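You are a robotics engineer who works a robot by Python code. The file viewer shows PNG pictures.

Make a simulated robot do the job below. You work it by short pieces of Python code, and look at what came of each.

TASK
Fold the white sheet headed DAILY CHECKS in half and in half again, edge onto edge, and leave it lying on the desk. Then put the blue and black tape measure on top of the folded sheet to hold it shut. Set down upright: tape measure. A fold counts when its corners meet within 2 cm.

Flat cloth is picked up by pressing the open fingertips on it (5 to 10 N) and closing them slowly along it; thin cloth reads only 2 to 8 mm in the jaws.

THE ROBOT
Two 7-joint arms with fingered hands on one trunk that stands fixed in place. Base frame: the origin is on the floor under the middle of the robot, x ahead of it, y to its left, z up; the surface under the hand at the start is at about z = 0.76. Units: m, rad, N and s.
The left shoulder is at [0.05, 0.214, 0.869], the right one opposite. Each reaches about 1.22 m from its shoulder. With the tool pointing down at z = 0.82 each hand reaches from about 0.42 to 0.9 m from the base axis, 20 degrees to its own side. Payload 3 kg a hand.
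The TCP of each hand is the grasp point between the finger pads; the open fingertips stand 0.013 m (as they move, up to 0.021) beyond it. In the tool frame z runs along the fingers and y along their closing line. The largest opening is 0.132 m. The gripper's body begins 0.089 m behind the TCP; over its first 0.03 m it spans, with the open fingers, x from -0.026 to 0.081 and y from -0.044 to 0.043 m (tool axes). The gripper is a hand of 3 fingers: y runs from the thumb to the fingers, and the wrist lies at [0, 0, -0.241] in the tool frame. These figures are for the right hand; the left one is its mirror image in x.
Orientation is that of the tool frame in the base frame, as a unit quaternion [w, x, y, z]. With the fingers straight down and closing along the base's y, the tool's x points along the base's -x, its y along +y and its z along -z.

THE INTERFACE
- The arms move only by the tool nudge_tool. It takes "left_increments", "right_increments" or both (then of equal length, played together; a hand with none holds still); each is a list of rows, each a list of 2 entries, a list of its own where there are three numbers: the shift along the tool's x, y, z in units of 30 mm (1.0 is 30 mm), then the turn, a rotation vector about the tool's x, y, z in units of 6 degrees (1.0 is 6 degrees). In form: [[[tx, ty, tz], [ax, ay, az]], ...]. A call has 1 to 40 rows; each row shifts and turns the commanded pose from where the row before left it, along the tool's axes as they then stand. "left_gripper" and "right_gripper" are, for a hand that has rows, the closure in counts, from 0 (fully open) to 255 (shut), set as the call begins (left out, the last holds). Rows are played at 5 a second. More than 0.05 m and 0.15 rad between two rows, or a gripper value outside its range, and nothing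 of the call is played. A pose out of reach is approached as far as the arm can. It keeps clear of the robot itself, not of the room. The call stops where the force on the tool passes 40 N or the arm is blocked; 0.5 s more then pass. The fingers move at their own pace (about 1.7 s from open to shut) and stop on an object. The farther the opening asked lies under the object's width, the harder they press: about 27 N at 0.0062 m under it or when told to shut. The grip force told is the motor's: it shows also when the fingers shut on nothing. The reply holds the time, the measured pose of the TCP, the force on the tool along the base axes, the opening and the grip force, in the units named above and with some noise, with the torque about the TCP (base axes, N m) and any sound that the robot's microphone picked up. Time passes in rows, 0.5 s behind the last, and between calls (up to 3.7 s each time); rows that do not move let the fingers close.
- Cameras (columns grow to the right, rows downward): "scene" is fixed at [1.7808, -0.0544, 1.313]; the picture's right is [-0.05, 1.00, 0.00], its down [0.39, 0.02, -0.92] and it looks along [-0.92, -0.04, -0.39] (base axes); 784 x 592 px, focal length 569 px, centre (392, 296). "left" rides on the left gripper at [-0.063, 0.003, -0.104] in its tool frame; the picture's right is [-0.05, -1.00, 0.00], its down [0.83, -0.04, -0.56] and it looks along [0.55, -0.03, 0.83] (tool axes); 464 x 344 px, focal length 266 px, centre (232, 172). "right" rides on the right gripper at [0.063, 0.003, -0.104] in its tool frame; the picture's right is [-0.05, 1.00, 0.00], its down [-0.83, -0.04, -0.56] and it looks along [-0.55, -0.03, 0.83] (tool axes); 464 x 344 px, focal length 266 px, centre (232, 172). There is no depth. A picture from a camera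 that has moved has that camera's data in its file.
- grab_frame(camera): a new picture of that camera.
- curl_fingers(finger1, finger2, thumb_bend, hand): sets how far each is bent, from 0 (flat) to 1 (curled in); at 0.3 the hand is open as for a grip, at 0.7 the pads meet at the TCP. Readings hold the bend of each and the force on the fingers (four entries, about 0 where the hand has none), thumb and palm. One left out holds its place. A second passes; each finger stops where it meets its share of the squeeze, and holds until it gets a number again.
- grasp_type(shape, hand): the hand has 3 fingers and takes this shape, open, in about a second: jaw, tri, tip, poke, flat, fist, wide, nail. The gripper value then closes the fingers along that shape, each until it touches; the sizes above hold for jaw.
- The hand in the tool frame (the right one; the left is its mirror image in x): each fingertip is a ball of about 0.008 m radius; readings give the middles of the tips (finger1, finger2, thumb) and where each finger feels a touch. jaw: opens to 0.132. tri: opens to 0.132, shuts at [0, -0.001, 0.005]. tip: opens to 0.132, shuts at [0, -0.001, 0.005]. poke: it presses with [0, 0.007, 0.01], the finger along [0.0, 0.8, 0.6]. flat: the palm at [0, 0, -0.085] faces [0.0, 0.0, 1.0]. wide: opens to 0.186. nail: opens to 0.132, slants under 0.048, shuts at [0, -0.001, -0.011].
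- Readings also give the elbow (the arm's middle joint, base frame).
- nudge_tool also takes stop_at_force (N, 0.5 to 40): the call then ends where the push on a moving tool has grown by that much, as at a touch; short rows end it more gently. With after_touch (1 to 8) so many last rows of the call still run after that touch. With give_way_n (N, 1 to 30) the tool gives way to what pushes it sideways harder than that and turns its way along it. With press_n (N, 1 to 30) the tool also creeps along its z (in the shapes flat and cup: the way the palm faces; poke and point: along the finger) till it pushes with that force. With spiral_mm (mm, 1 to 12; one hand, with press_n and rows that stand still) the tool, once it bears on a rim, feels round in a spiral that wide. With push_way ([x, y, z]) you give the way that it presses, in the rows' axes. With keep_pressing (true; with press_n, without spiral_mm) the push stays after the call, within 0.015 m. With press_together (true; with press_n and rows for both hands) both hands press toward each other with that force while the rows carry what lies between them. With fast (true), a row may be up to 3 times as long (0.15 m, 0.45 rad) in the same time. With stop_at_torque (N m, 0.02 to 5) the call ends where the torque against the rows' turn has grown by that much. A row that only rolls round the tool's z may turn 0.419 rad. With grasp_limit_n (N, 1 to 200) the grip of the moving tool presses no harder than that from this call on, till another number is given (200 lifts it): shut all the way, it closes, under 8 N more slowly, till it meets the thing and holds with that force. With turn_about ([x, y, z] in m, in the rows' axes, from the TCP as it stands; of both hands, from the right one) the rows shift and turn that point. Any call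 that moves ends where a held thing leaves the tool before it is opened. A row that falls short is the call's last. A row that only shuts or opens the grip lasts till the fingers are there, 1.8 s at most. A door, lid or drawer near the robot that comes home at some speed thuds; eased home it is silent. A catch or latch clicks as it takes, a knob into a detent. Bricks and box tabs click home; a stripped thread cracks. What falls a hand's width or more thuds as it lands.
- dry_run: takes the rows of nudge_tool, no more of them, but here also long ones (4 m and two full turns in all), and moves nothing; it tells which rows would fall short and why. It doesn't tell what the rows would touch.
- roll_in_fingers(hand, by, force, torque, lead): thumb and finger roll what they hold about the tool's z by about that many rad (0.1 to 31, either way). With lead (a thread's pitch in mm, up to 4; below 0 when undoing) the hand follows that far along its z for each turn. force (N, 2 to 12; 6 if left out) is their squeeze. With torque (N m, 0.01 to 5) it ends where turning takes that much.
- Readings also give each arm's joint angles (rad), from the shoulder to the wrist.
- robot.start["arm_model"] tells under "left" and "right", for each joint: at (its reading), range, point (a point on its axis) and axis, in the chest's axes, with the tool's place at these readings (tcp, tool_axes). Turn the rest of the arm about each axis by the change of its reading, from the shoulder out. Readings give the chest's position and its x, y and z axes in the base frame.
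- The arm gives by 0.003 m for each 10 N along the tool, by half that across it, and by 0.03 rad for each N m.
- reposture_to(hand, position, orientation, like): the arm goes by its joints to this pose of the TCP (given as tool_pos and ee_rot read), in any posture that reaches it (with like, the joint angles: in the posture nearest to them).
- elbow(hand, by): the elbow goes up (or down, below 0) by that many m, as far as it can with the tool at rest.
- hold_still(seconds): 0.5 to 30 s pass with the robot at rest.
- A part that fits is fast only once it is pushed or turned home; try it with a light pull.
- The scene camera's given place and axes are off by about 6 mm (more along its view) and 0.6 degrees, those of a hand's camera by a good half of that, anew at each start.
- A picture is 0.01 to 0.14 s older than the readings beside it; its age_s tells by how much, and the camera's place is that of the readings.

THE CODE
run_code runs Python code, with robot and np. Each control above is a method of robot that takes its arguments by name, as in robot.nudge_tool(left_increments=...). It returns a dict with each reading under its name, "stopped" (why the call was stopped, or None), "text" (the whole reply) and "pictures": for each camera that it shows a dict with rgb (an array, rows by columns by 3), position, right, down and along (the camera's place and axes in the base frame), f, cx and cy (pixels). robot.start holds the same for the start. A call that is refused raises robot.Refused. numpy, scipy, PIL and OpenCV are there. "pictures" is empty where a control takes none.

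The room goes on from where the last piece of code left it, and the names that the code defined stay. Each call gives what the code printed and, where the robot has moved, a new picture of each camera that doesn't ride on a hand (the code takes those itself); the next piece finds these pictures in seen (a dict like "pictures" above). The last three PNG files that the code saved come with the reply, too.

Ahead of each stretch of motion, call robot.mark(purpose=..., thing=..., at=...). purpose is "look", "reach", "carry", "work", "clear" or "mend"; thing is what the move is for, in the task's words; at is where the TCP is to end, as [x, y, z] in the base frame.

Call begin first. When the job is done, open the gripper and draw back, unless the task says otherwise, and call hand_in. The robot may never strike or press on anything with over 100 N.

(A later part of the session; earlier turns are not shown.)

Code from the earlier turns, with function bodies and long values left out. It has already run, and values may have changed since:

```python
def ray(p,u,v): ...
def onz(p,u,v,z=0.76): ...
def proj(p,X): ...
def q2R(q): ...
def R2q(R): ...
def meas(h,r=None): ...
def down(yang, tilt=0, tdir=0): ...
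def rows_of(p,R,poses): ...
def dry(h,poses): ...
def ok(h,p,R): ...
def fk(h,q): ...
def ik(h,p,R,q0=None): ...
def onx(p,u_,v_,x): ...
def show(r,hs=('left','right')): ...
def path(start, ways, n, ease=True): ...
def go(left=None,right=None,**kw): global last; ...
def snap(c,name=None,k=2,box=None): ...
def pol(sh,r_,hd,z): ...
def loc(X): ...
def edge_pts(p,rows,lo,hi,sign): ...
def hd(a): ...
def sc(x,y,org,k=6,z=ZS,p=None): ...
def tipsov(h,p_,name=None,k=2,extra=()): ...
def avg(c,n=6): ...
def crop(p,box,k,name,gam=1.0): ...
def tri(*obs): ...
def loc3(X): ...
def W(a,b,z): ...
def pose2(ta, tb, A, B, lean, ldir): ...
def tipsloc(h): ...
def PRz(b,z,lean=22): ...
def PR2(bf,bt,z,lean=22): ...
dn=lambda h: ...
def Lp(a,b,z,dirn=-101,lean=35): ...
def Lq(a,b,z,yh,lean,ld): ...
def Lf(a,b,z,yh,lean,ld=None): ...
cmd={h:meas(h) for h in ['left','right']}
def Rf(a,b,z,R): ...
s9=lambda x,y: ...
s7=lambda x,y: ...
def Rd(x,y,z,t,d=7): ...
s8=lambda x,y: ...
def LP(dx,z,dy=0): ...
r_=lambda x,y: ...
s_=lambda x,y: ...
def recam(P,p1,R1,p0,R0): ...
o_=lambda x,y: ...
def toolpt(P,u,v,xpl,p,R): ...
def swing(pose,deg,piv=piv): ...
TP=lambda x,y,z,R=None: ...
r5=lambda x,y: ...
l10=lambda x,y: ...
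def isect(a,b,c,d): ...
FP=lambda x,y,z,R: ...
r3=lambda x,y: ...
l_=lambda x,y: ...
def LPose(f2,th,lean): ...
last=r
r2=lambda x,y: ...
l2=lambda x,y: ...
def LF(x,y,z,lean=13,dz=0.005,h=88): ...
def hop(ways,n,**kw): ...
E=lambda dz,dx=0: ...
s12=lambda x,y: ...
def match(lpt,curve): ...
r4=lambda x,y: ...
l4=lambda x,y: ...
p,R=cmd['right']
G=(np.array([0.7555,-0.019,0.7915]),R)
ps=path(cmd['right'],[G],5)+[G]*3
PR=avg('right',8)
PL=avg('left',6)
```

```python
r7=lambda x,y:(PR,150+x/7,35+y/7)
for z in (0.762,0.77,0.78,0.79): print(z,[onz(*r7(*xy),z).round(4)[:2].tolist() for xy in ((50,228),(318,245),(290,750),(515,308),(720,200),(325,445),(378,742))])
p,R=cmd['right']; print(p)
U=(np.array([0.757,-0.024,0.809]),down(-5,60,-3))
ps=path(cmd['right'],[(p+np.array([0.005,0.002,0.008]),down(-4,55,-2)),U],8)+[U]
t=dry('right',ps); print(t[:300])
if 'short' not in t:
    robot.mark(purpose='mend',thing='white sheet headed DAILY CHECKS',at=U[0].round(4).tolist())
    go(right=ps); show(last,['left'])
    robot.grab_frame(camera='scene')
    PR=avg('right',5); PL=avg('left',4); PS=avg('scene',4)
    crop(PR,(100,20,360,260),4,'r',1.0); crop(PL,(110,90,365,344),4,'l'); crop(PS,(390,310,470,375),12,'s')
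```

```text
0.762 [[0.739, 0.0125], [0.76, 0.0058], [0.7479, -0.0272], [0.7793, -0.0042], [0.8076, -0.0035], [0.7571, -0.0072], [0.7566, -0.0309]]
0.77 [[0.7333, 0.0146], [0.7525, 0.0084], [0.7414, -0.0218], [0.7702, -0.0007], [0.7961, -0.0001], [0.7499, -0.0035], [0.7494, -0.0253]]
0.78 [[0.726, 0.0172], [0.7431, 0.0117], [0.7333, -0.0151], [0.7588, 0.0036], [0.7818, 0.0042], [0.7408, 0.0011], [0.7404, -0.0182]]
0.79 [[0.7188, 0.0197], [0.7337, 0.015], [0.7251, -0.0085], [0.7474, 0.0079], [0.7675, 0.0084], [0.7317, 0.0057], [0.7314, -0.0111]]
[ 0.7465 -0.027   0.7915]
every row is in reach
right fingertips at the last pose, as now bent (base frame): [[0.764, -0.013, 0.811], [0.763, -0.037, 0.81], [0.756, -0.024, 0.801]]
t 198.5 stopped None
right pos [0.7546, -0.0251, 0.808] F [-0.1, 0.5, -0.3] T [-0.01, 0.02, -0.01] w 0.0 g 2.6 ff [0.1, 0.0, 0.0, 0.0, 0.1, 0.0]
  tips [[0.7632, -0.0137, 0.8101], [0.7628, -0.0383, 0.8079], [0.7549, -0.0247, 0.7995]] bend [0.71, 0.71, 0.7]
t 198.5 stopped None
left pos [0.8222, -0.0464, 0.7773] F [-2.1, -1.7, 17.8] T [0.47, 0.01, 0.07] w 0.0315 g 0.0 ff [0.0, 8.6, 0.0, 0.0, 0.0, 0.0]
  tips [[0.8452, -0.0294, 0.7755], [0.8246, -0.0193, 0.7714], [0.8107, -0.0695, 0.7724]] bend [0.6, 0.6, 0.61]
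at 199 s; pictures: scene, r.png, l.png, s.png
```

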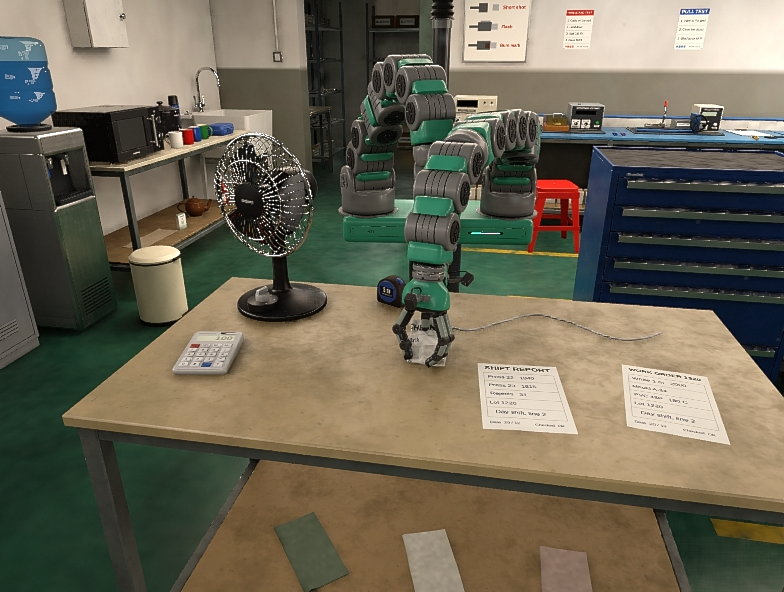

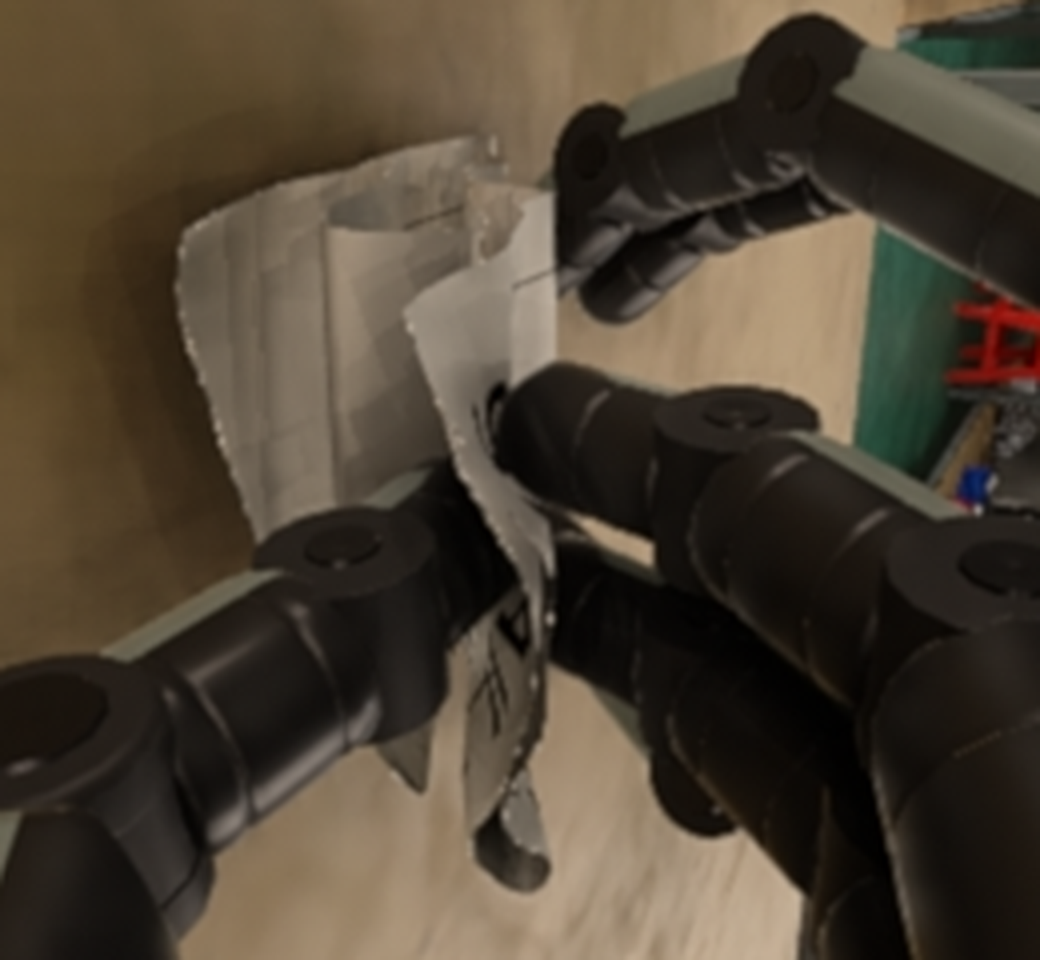

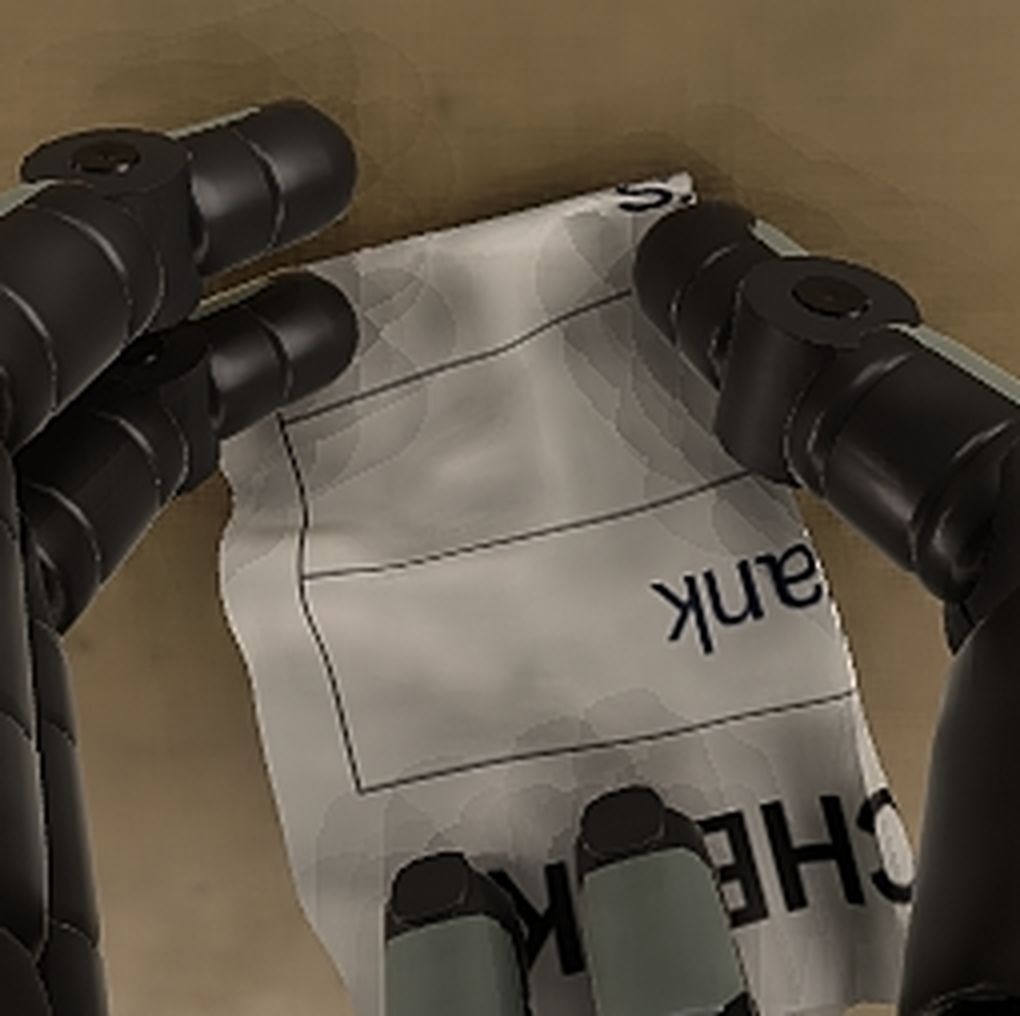

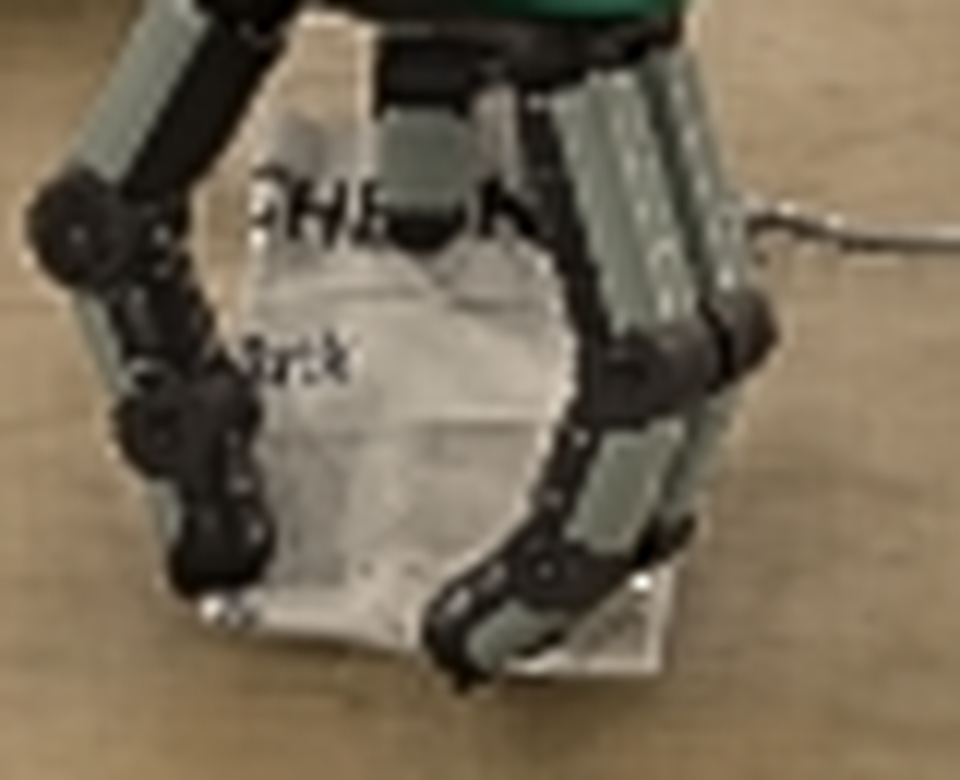

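```python
PR=avg('right',10)
crop(PR,(165,45,250,150),10,'r',1.15); crop(PR,(180,150,250,250),10,'r2',0.9)
r4=lambda x,y:(PR,100+x/4,20+y/4)
print(np.round(PR['position'],3))
for z in (0.762,0.77,0.78,0.79): print(z,[onz(*r4(*xy),z).round(4)[:2].tolist() for xy in ((180,240),(328,215),(335,500),(400,232),(465,215),(480,135),(422,793))])
```

```text
[0.671 0.042 0.864]
0.762 [[0.7572, 0.0079], [0.7833, 0.0027], [0.7713, -0.0355], [0.7981, -0.0043], [0.8155, -0.0071], [0.8228, 0.0032], [0.7744, -0.1013]]
0.77 [[0.7504, 0.0106], [0.7744, 0.0058], [0.7633, -0.0293], [0.788, -0.0006], [0.804, -0.0033], [0.8108, 0.0063], [0.7662, -0.09]]
0.78 [[0.7419, 0.014], [0.7633, 0.0097], [0.7534, -0.0217], [0.7755, 0.0039], [0.7898, 0.0016], [0.7958, 0.0101], [0.756, -0.0759]]
0.79 [[0.7333, 0.0173], [0.7522, 0.0136], [0.7435, -0.0141], [0.7629, 0.0085], [0.7755, 0.0064], [0.7808, 0.0139], [0.7458, -0.0618]]
at 199 s; pictures: r.png, r2.png
```

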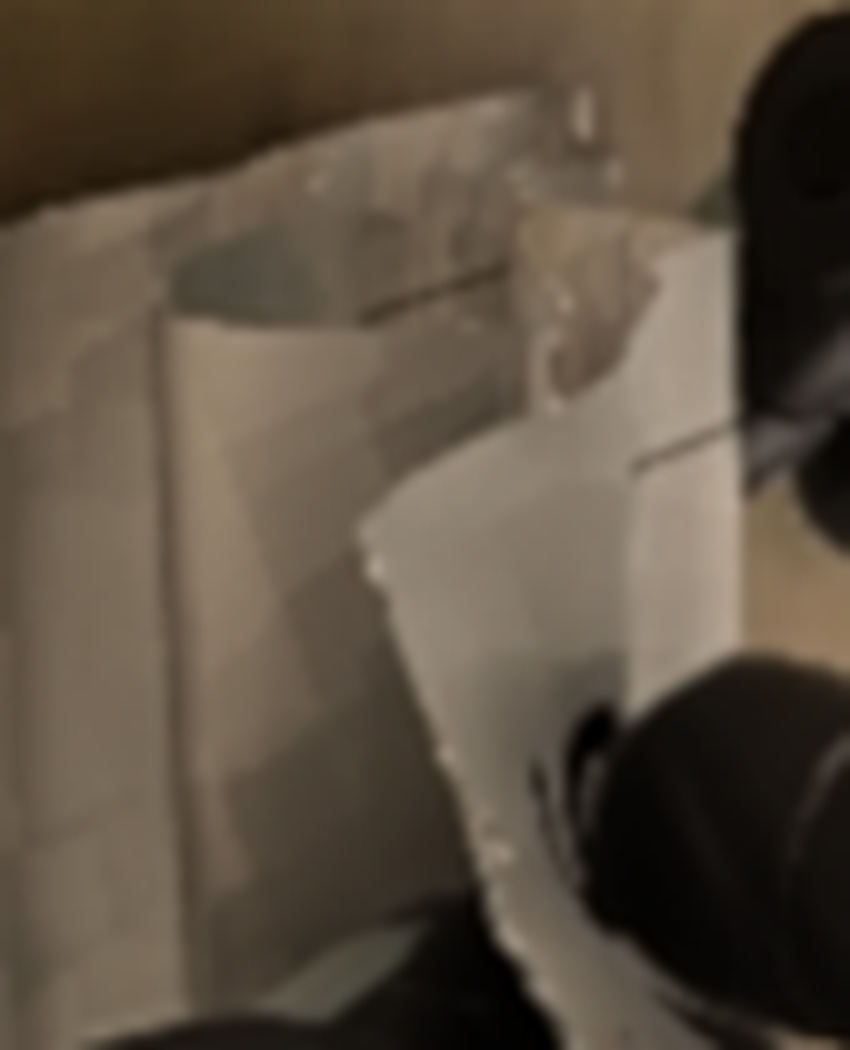

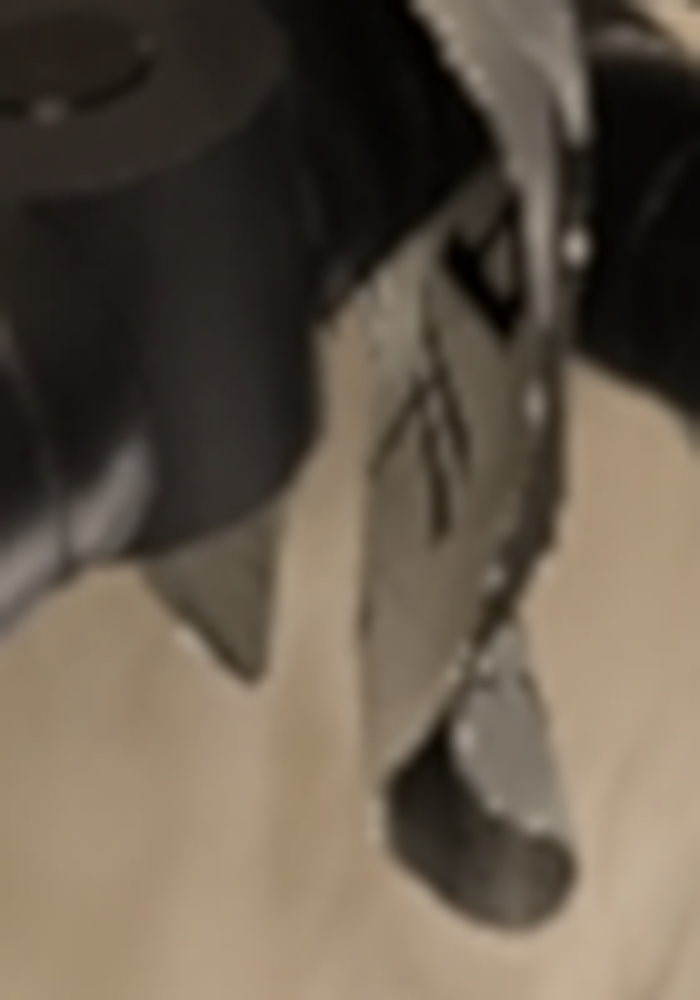

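```python
U=(np.array([0.772,-0.0245,0.8245]),down(-5,74,-3))
ps=path(cmd['right'],[(np.array([0.764,-0.0245,0.8175]),down(-5,68,-3)),U],9)+[U]*2
t=dry('right',ps); print(t[:400])
if 'short' not in t:
    robot.mark(purpose='mend',thing='white sheet headed DAILY CHECKS',at=U[0].round(4).tolist())
    go(right=ps,stop_at_force=8); show(last,['left'])
    robot.grab_frame(camera='scene')
    PR=avg('right',5); PL=avg('left',4); PS=avg('scene',4)
    crop(PR,(100,20,360,260),4,'r',1.0); crop(PL,(0,0,464,344),2,'l'); crop(PS,(390,300,470,375),12,'s')
```

```text
every row is in reach
right fingertips at the last pose, as now bent (base frame): [[0.78, -0.013, 0.828], [0.779, -0.037, 0.827], [0.775, -0.025, 0.817]]
t 201.0 stopped None
right pos [0.7701, -0.0267, 0.8247] F [0.2, 0.5, -0.5] T [0.0, 0.07, 0.0] w 0.0 g 2.0 ff [0.0, 0.1, 0.1, 0.0, 0.0, 0.1]
  tips [[0.778, -0.0153, 0.8286], [0.7768, -0.0396, 0.8265], [0.7734, -0.0268, 0.8149]] bend [0.71, 0.71, 0.7]
t 201.0 stopped None
left pos [0.8224, -0.0464, 0.7769] F [-2.5, -2.9, 15.8] T [0.48, 0.01, 0.07] w 0.0336 g 0.2 ff [0.1, 6.0, 0.0, 0.0, 0.0, 0.0]
  tips [[0.8454, -0.0294, 0.775], [0.8247, -0.0193, 0.771], [0.811, -0.0699, 0.7722]] bend [0.6, 0.6, 0.6]
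at 204 s; pictures: scene, r.png, l.png, s.png
```

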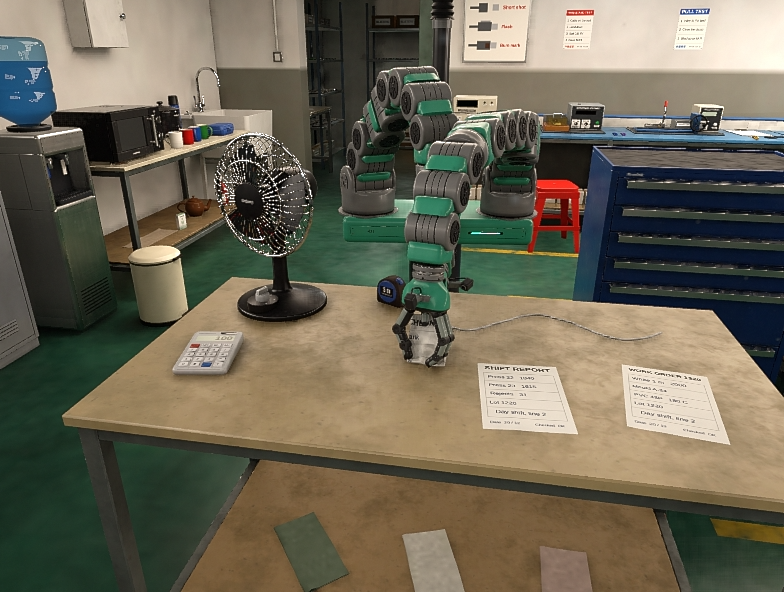

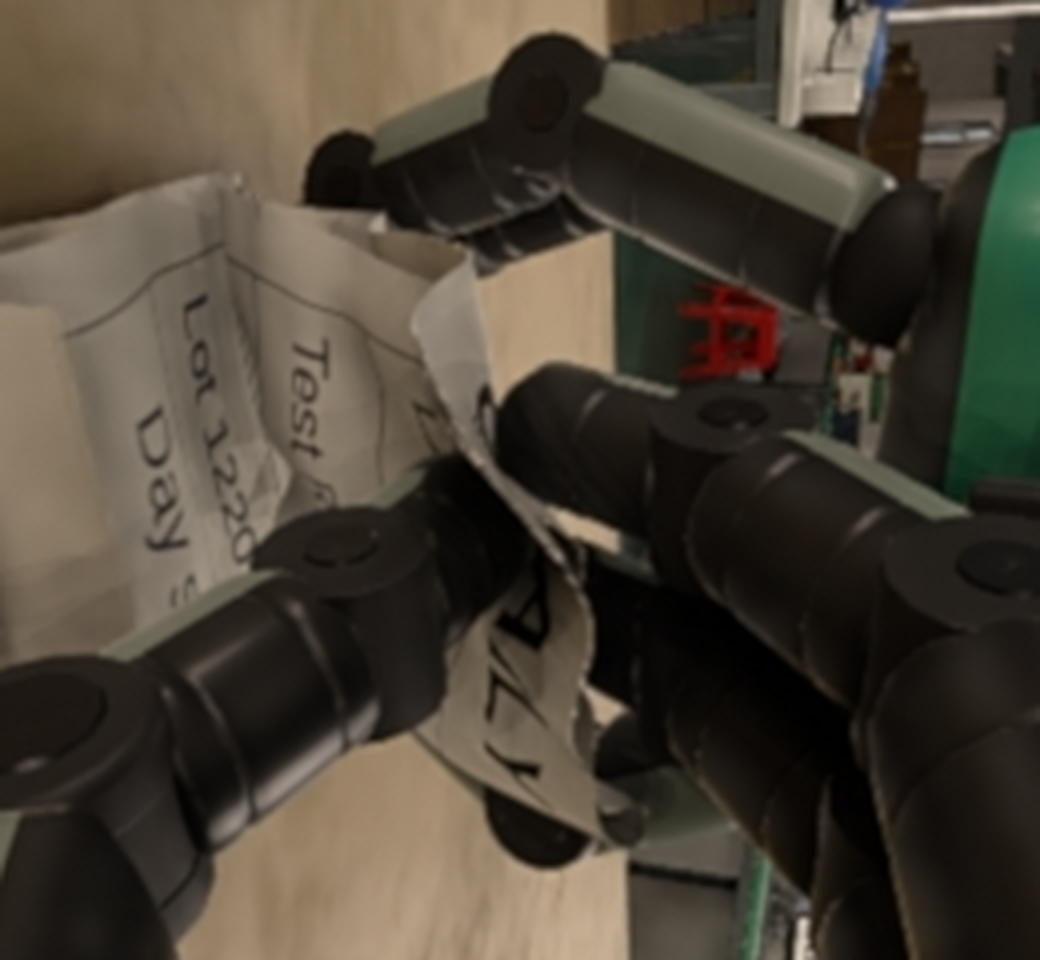

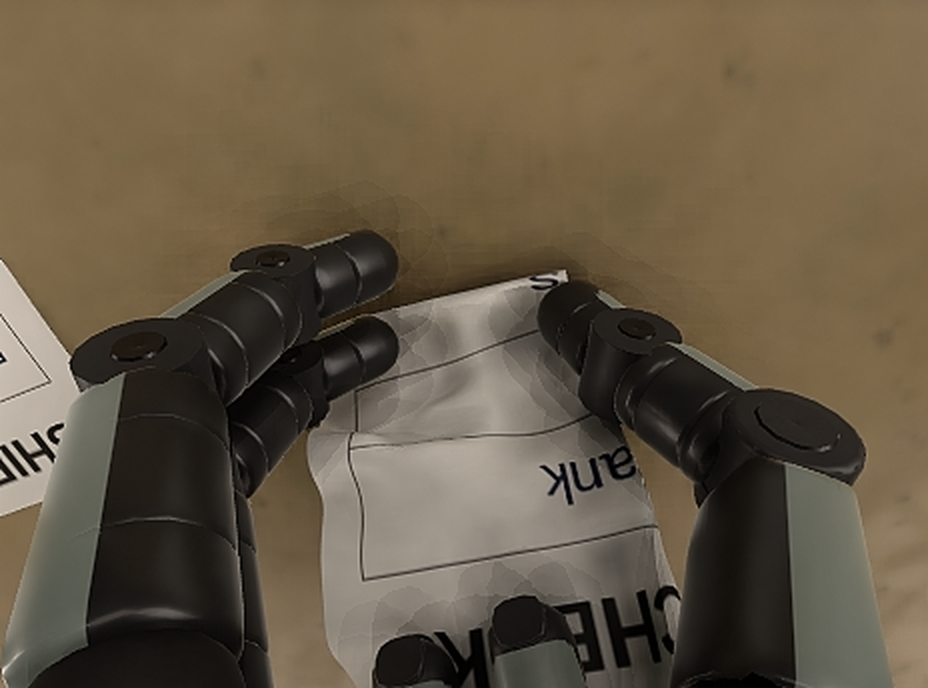

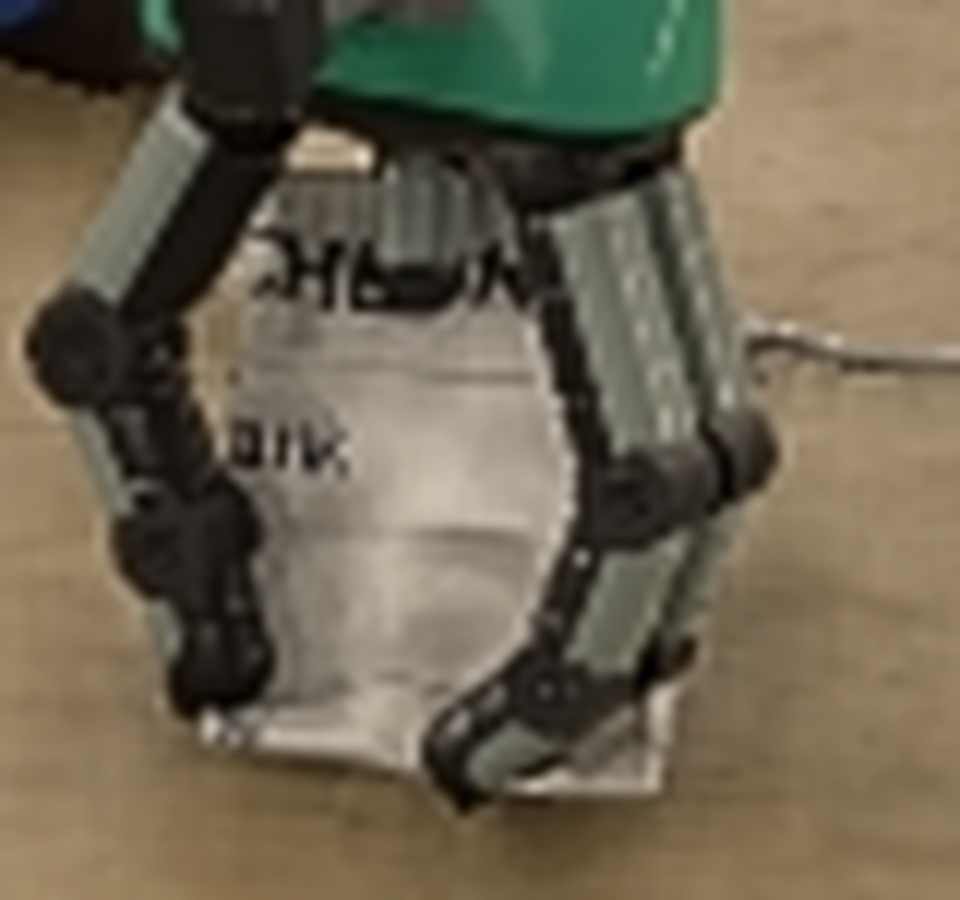

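```python
PR=avg('right',8)
crop(PR,(0,20,270,290),4,'r',0.9)
print(np.round(PR['position'],3)); print(last['text'][:200])
```

```text
[0.675 0.042 0.858]
t: 201.0
left_tool_pos: [0.8224, -0.0464, 0.7769]
left_ee_rot: [0.104, 0.232, 0.967, -0.012]
left_wrist_force: [-2.5, -2.9, 15.8]
left_mean force: [-2.16, -0.79, 18.47]
left_still pressing with: 18
le
at 204 s; pictures: r.png
```

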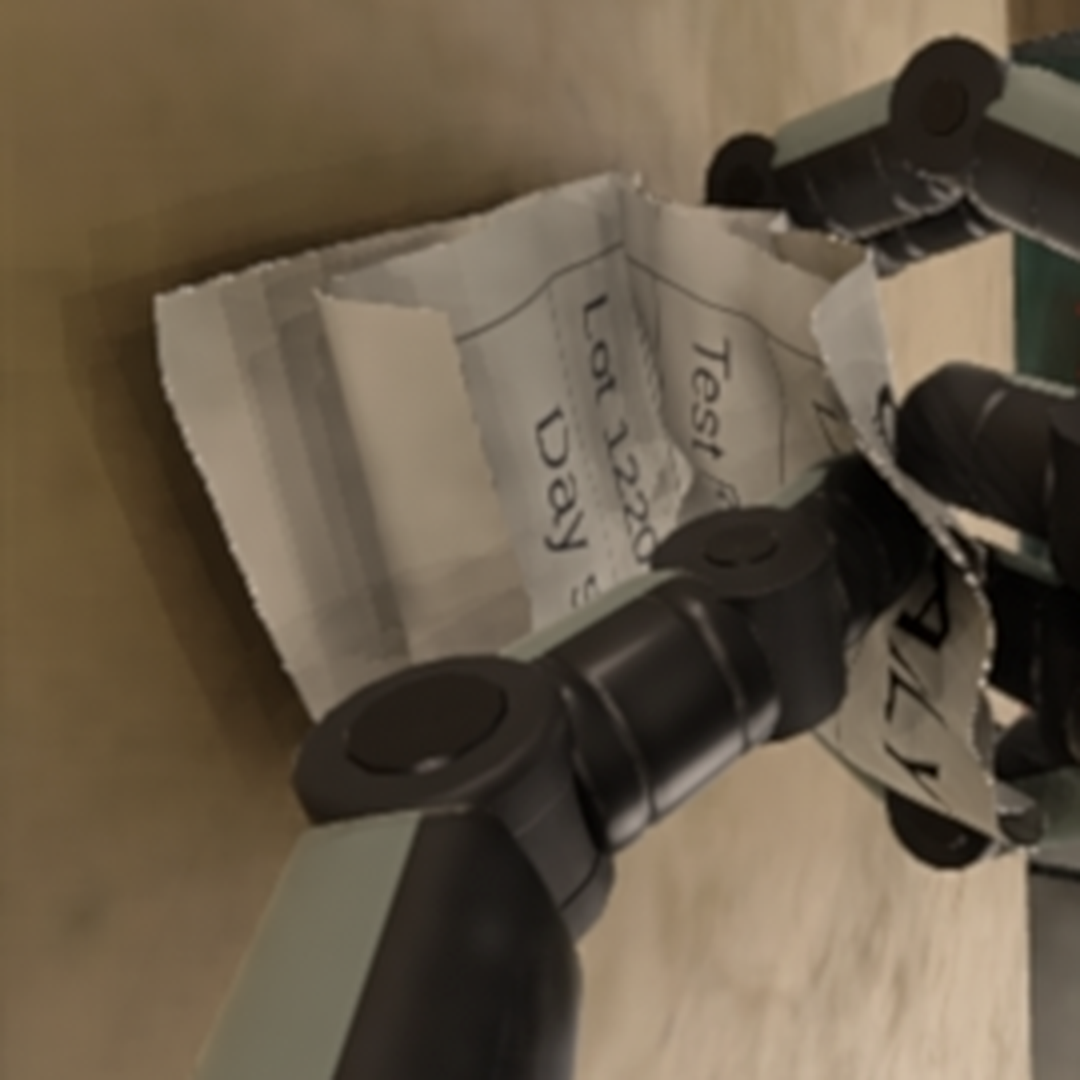

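```python
q4=lambda x,y:(PR,x/4,20+y/4)
for nm,xy in dict(bottom_corner=(155,298),bottom_edge=(315,720),nose=(320,290),nose2=(410,655),leaf=(448,312),leaf2=(528,600),base=(480,230),hinge=(622,180),inner_e=(700,215),inner_e2=(780,235),outer_c=(812,318)).items():
    print(nm,[onz(*q4(*xy),z).round(4)[:2].tolist() for z in (0.762,0.768,0.775,0.782,0.79,0.80)])
# earlier right view (t=198.5)
p1,R1=meas('right'); P0=recam(PR,p1,R1,np.array([0.7546,-0.0251,0.808]),down(-5,60,-3))
o4=lambda x,y:(P0,100+x/4,20+y/4)
print('nose',tri(q4(320,290),o4(326,222)),'corner',tri(q4(155,298),o4(180,240)))
crop(PR,(60,70,150,190),9,'r',1.2)
```

```text
bottom_corner [[0.7456, 0.0143], [0.7412, 0.016], [0.736, 0.0181], [0.7309, 0.0201], [0.725, 0.0224], [0.7177, 0.0253]]
bottom_edge [[0.7381, -0.0305], [0.7342, -0.0259], [0.7296, -0.0206], [0.725, -0.0153], [0.7197, -0.0092], [0.7132, -0.0016]]
nose [[0.7631, 0.0084], [0.7575, 0.0106], [0.7511, 0.013], [0.7447, 0.0155], [0.7374, 0.0183], [0.7282, 0.0218]]
nose2 [[0.7528, -0.0332], [0.7479, -0.0284], [0.7422, -0.0229], [0.7366, -0.0174], [0.7301, -0.0111], [0.722, -0.0033]]
leaf [[0.7797, -0.0006], [0.7732, 0.0021], [0.7655, 0.0052], [0.7579, 0.0083], [0.7491, 0.0119], [0.7382, 0.0163]]
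leaf2 [[0.7743, -0.0406], [0.7681, -0.0354], [0.7608, -0.0294], [0.7536, -0.0233], [0.7453, -0.0164], [0.7349, -0.0077]]
base [[0.7903, 0.006], [0.783, 0.0082], [0.7746, 0.0109], [0.7662, 0.0135], [0.7566, 0.0165], [0.7446, 0.0203]]
hinge [[0.825, 0.0023], [0.8156, 0.0048], [0.8046, 0.0077], [0.7937, 0.0106], [0.7811, 0.014], [0.7655, 0.0181]]
inner_e [[0.8464, -0.0096], [0.8356, -0.0063], [0.8231, -0.0025], [0.8106, 0.0012], [0.7962, 0.0056], [0.7783, 0.011]]
inner_e2 [[0.877, -0.0231], [0.8644, -0.019], [0.8496, -0.0142], [0.8348, -0.0094], [0.8179, -0.004], [0.7968, 0.0028]]
outer_c [[0.8858, -0.0443], [0.8726, -0.0388], [0.8571, -0.0325], [0.8417, -0.0262], [0.8241, -0.019], [0.8021, -0.0099]]
nose (array([0.6656, 0.0452, 0.8682]), [array([ -4.8, -12.2]), array([ 4.5, 22.6])]) corner (array([0.6707, 0.0433, 0.8637]), [array([ -5.2, -22.5]), array([ 32.9, 524.9])])
at 204 s; pictures: r.png
```

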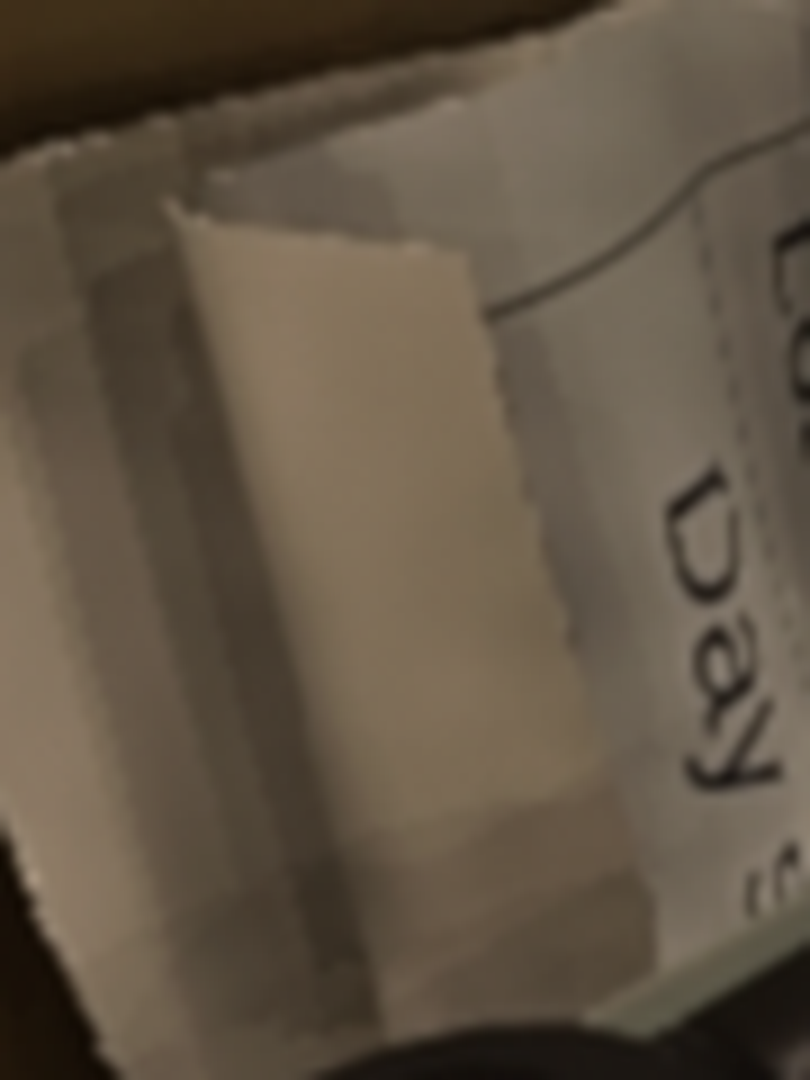

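```python
ways=[(np.array([0.766,-0.023,0.8135]),down(-5,60,-3)),(np.array([0.7545,-0.022,0.804]),down(-5,52,-3)),(np.array([0.7485,-0.021,0.793]),down(-5,46,-3))]
ps=path(cmd['right'],ways,14)+[ways[-1]]
t=dry('right',ps); print(t[:400])
if 'short' not in t:
    robot.mark(purpose='mend',thing='white sheet headed DAILY CHECKS',at=ways[-1][0].round(4).tolist())
    go(right=ps); show(last,['left'])
    robot.grab_frame(camera='scene')
    PR=avg('right',5); PL=avg('left',4); PS=avg('scene',4)
    crop(PR,(100,20,360,260),4,'r',1.0); crop(PL,(110,90,365,344),4,'l')
```

```text
every row is in reach
right fingertips at the last pose, as now bent (base frame): [[0.757, -0.009, 0.792], [0.755, -0.033, 0.79], [0.747, -0.02, 0.782]]
t 207.0 stopped None
right pos [0.747, -0.0217, 0.7914] F [2.9, -0.4, -0.1] T [-0.03, -0.05, -0.04] w 0.0 g 2.4 ff [0.0, 0.1, 0.0, 0.1, 0.0, 0.0]
  tips [[0.7573, -0.0112, 0.7915], [0.7543, -0.0352, 0.7907], [0.7451, -0.0222, 0.7828]] bend [0.71, 0.7, 0.7]
t 207.0 stopped None
left pos [0.8234, -0.0461, 0.7758] F [-2.3, -2.3, 16.2] T [0.44, 0.04, 0.0] w 0.0357 g 0.1 ff [0.0, 7.7, 0.0, 0.0, 0.1, 0.0]
  tips [[0.8464, -0.0291, 0.774], [0.8256, -0.018, 0.7707], [0.812, -0.0696, 0.771]] bend [0.6, 0.6, 0.59]
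at 207 s; pictures: scene, r.png, l.png
```

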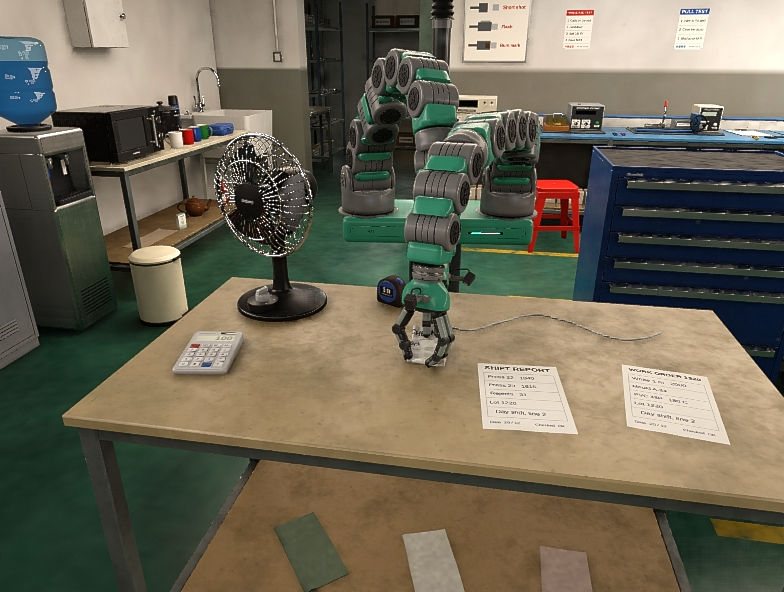

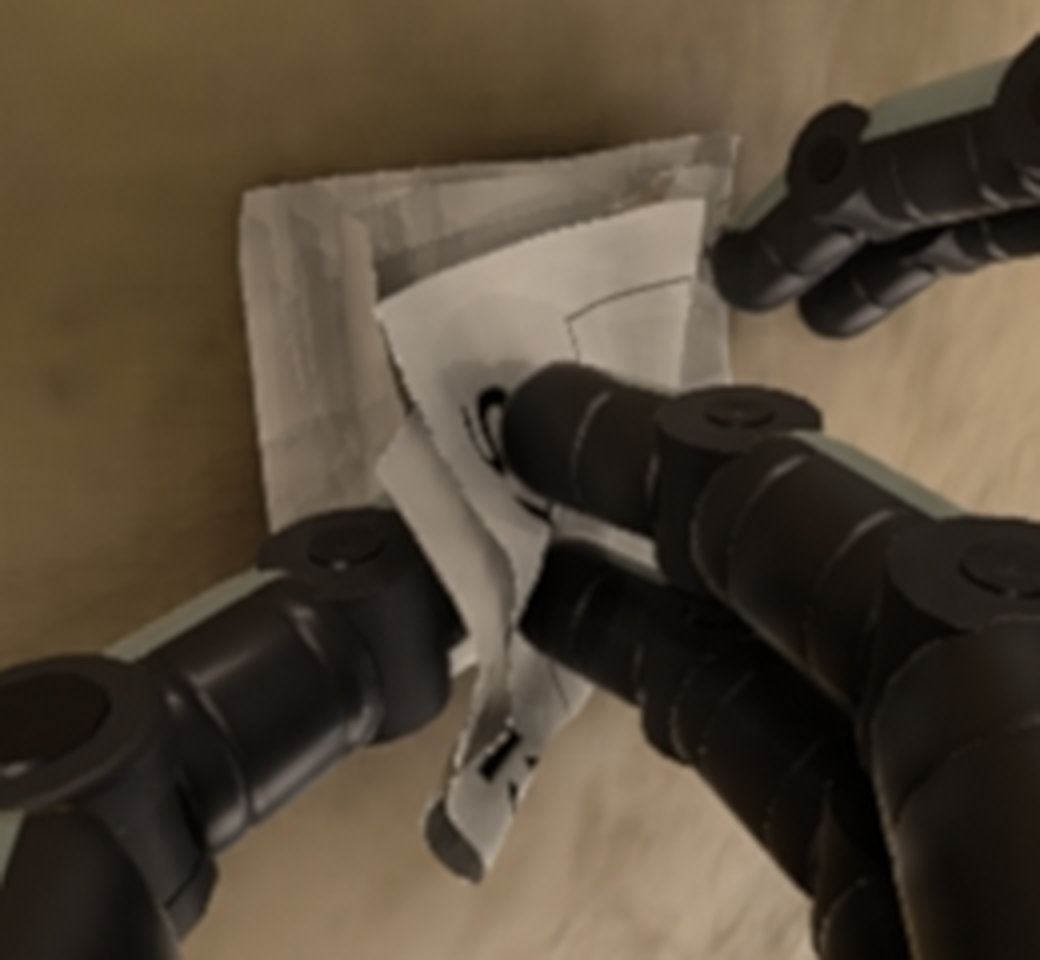

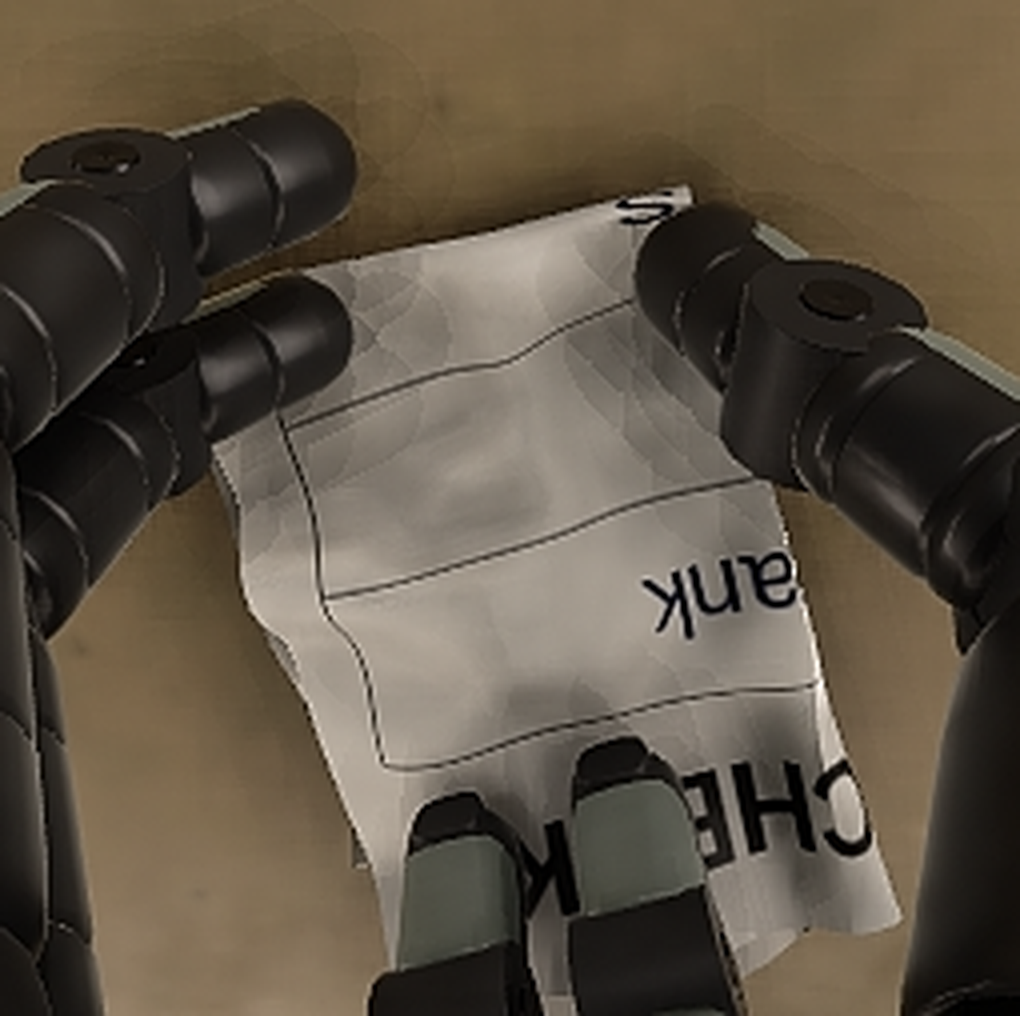

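```python
PR=avg('right',4); PL=avg('left',4); PS=avg('scene',4)
import inspect
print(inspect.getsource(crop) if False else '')
print(meas('right')); print(meas('left'))
from PIL import Image
Image.fromarray(PR['rgb'].astype('uint8')).resize((1392,1032),Image.BICUBIC).save('r.png')
Image.fromarray(PL['rgb'].astype('uint8')).resize((1392,1032),Image.BICUBIC).save('l.png')
crop(PS,(330,230,470,335),8,'s.png',1.0)
print(PR['position'],PR['along'],PL['position'],PL['along'])
```

```text
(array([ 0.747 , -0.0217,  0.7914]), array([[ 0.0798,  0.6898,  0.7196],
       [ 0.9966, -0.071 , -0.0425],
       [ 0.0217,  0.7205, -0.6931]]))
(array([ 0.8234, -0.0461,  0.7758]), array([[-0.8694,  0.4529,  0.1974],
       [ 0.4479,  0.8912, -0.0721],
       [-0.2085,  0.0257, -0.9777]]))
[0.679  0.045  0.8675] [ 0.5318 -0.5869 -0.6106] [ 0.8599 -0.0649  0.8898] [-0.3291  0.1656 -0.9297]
at 207 s; pictures: r.png, l.png, s.png.png
```

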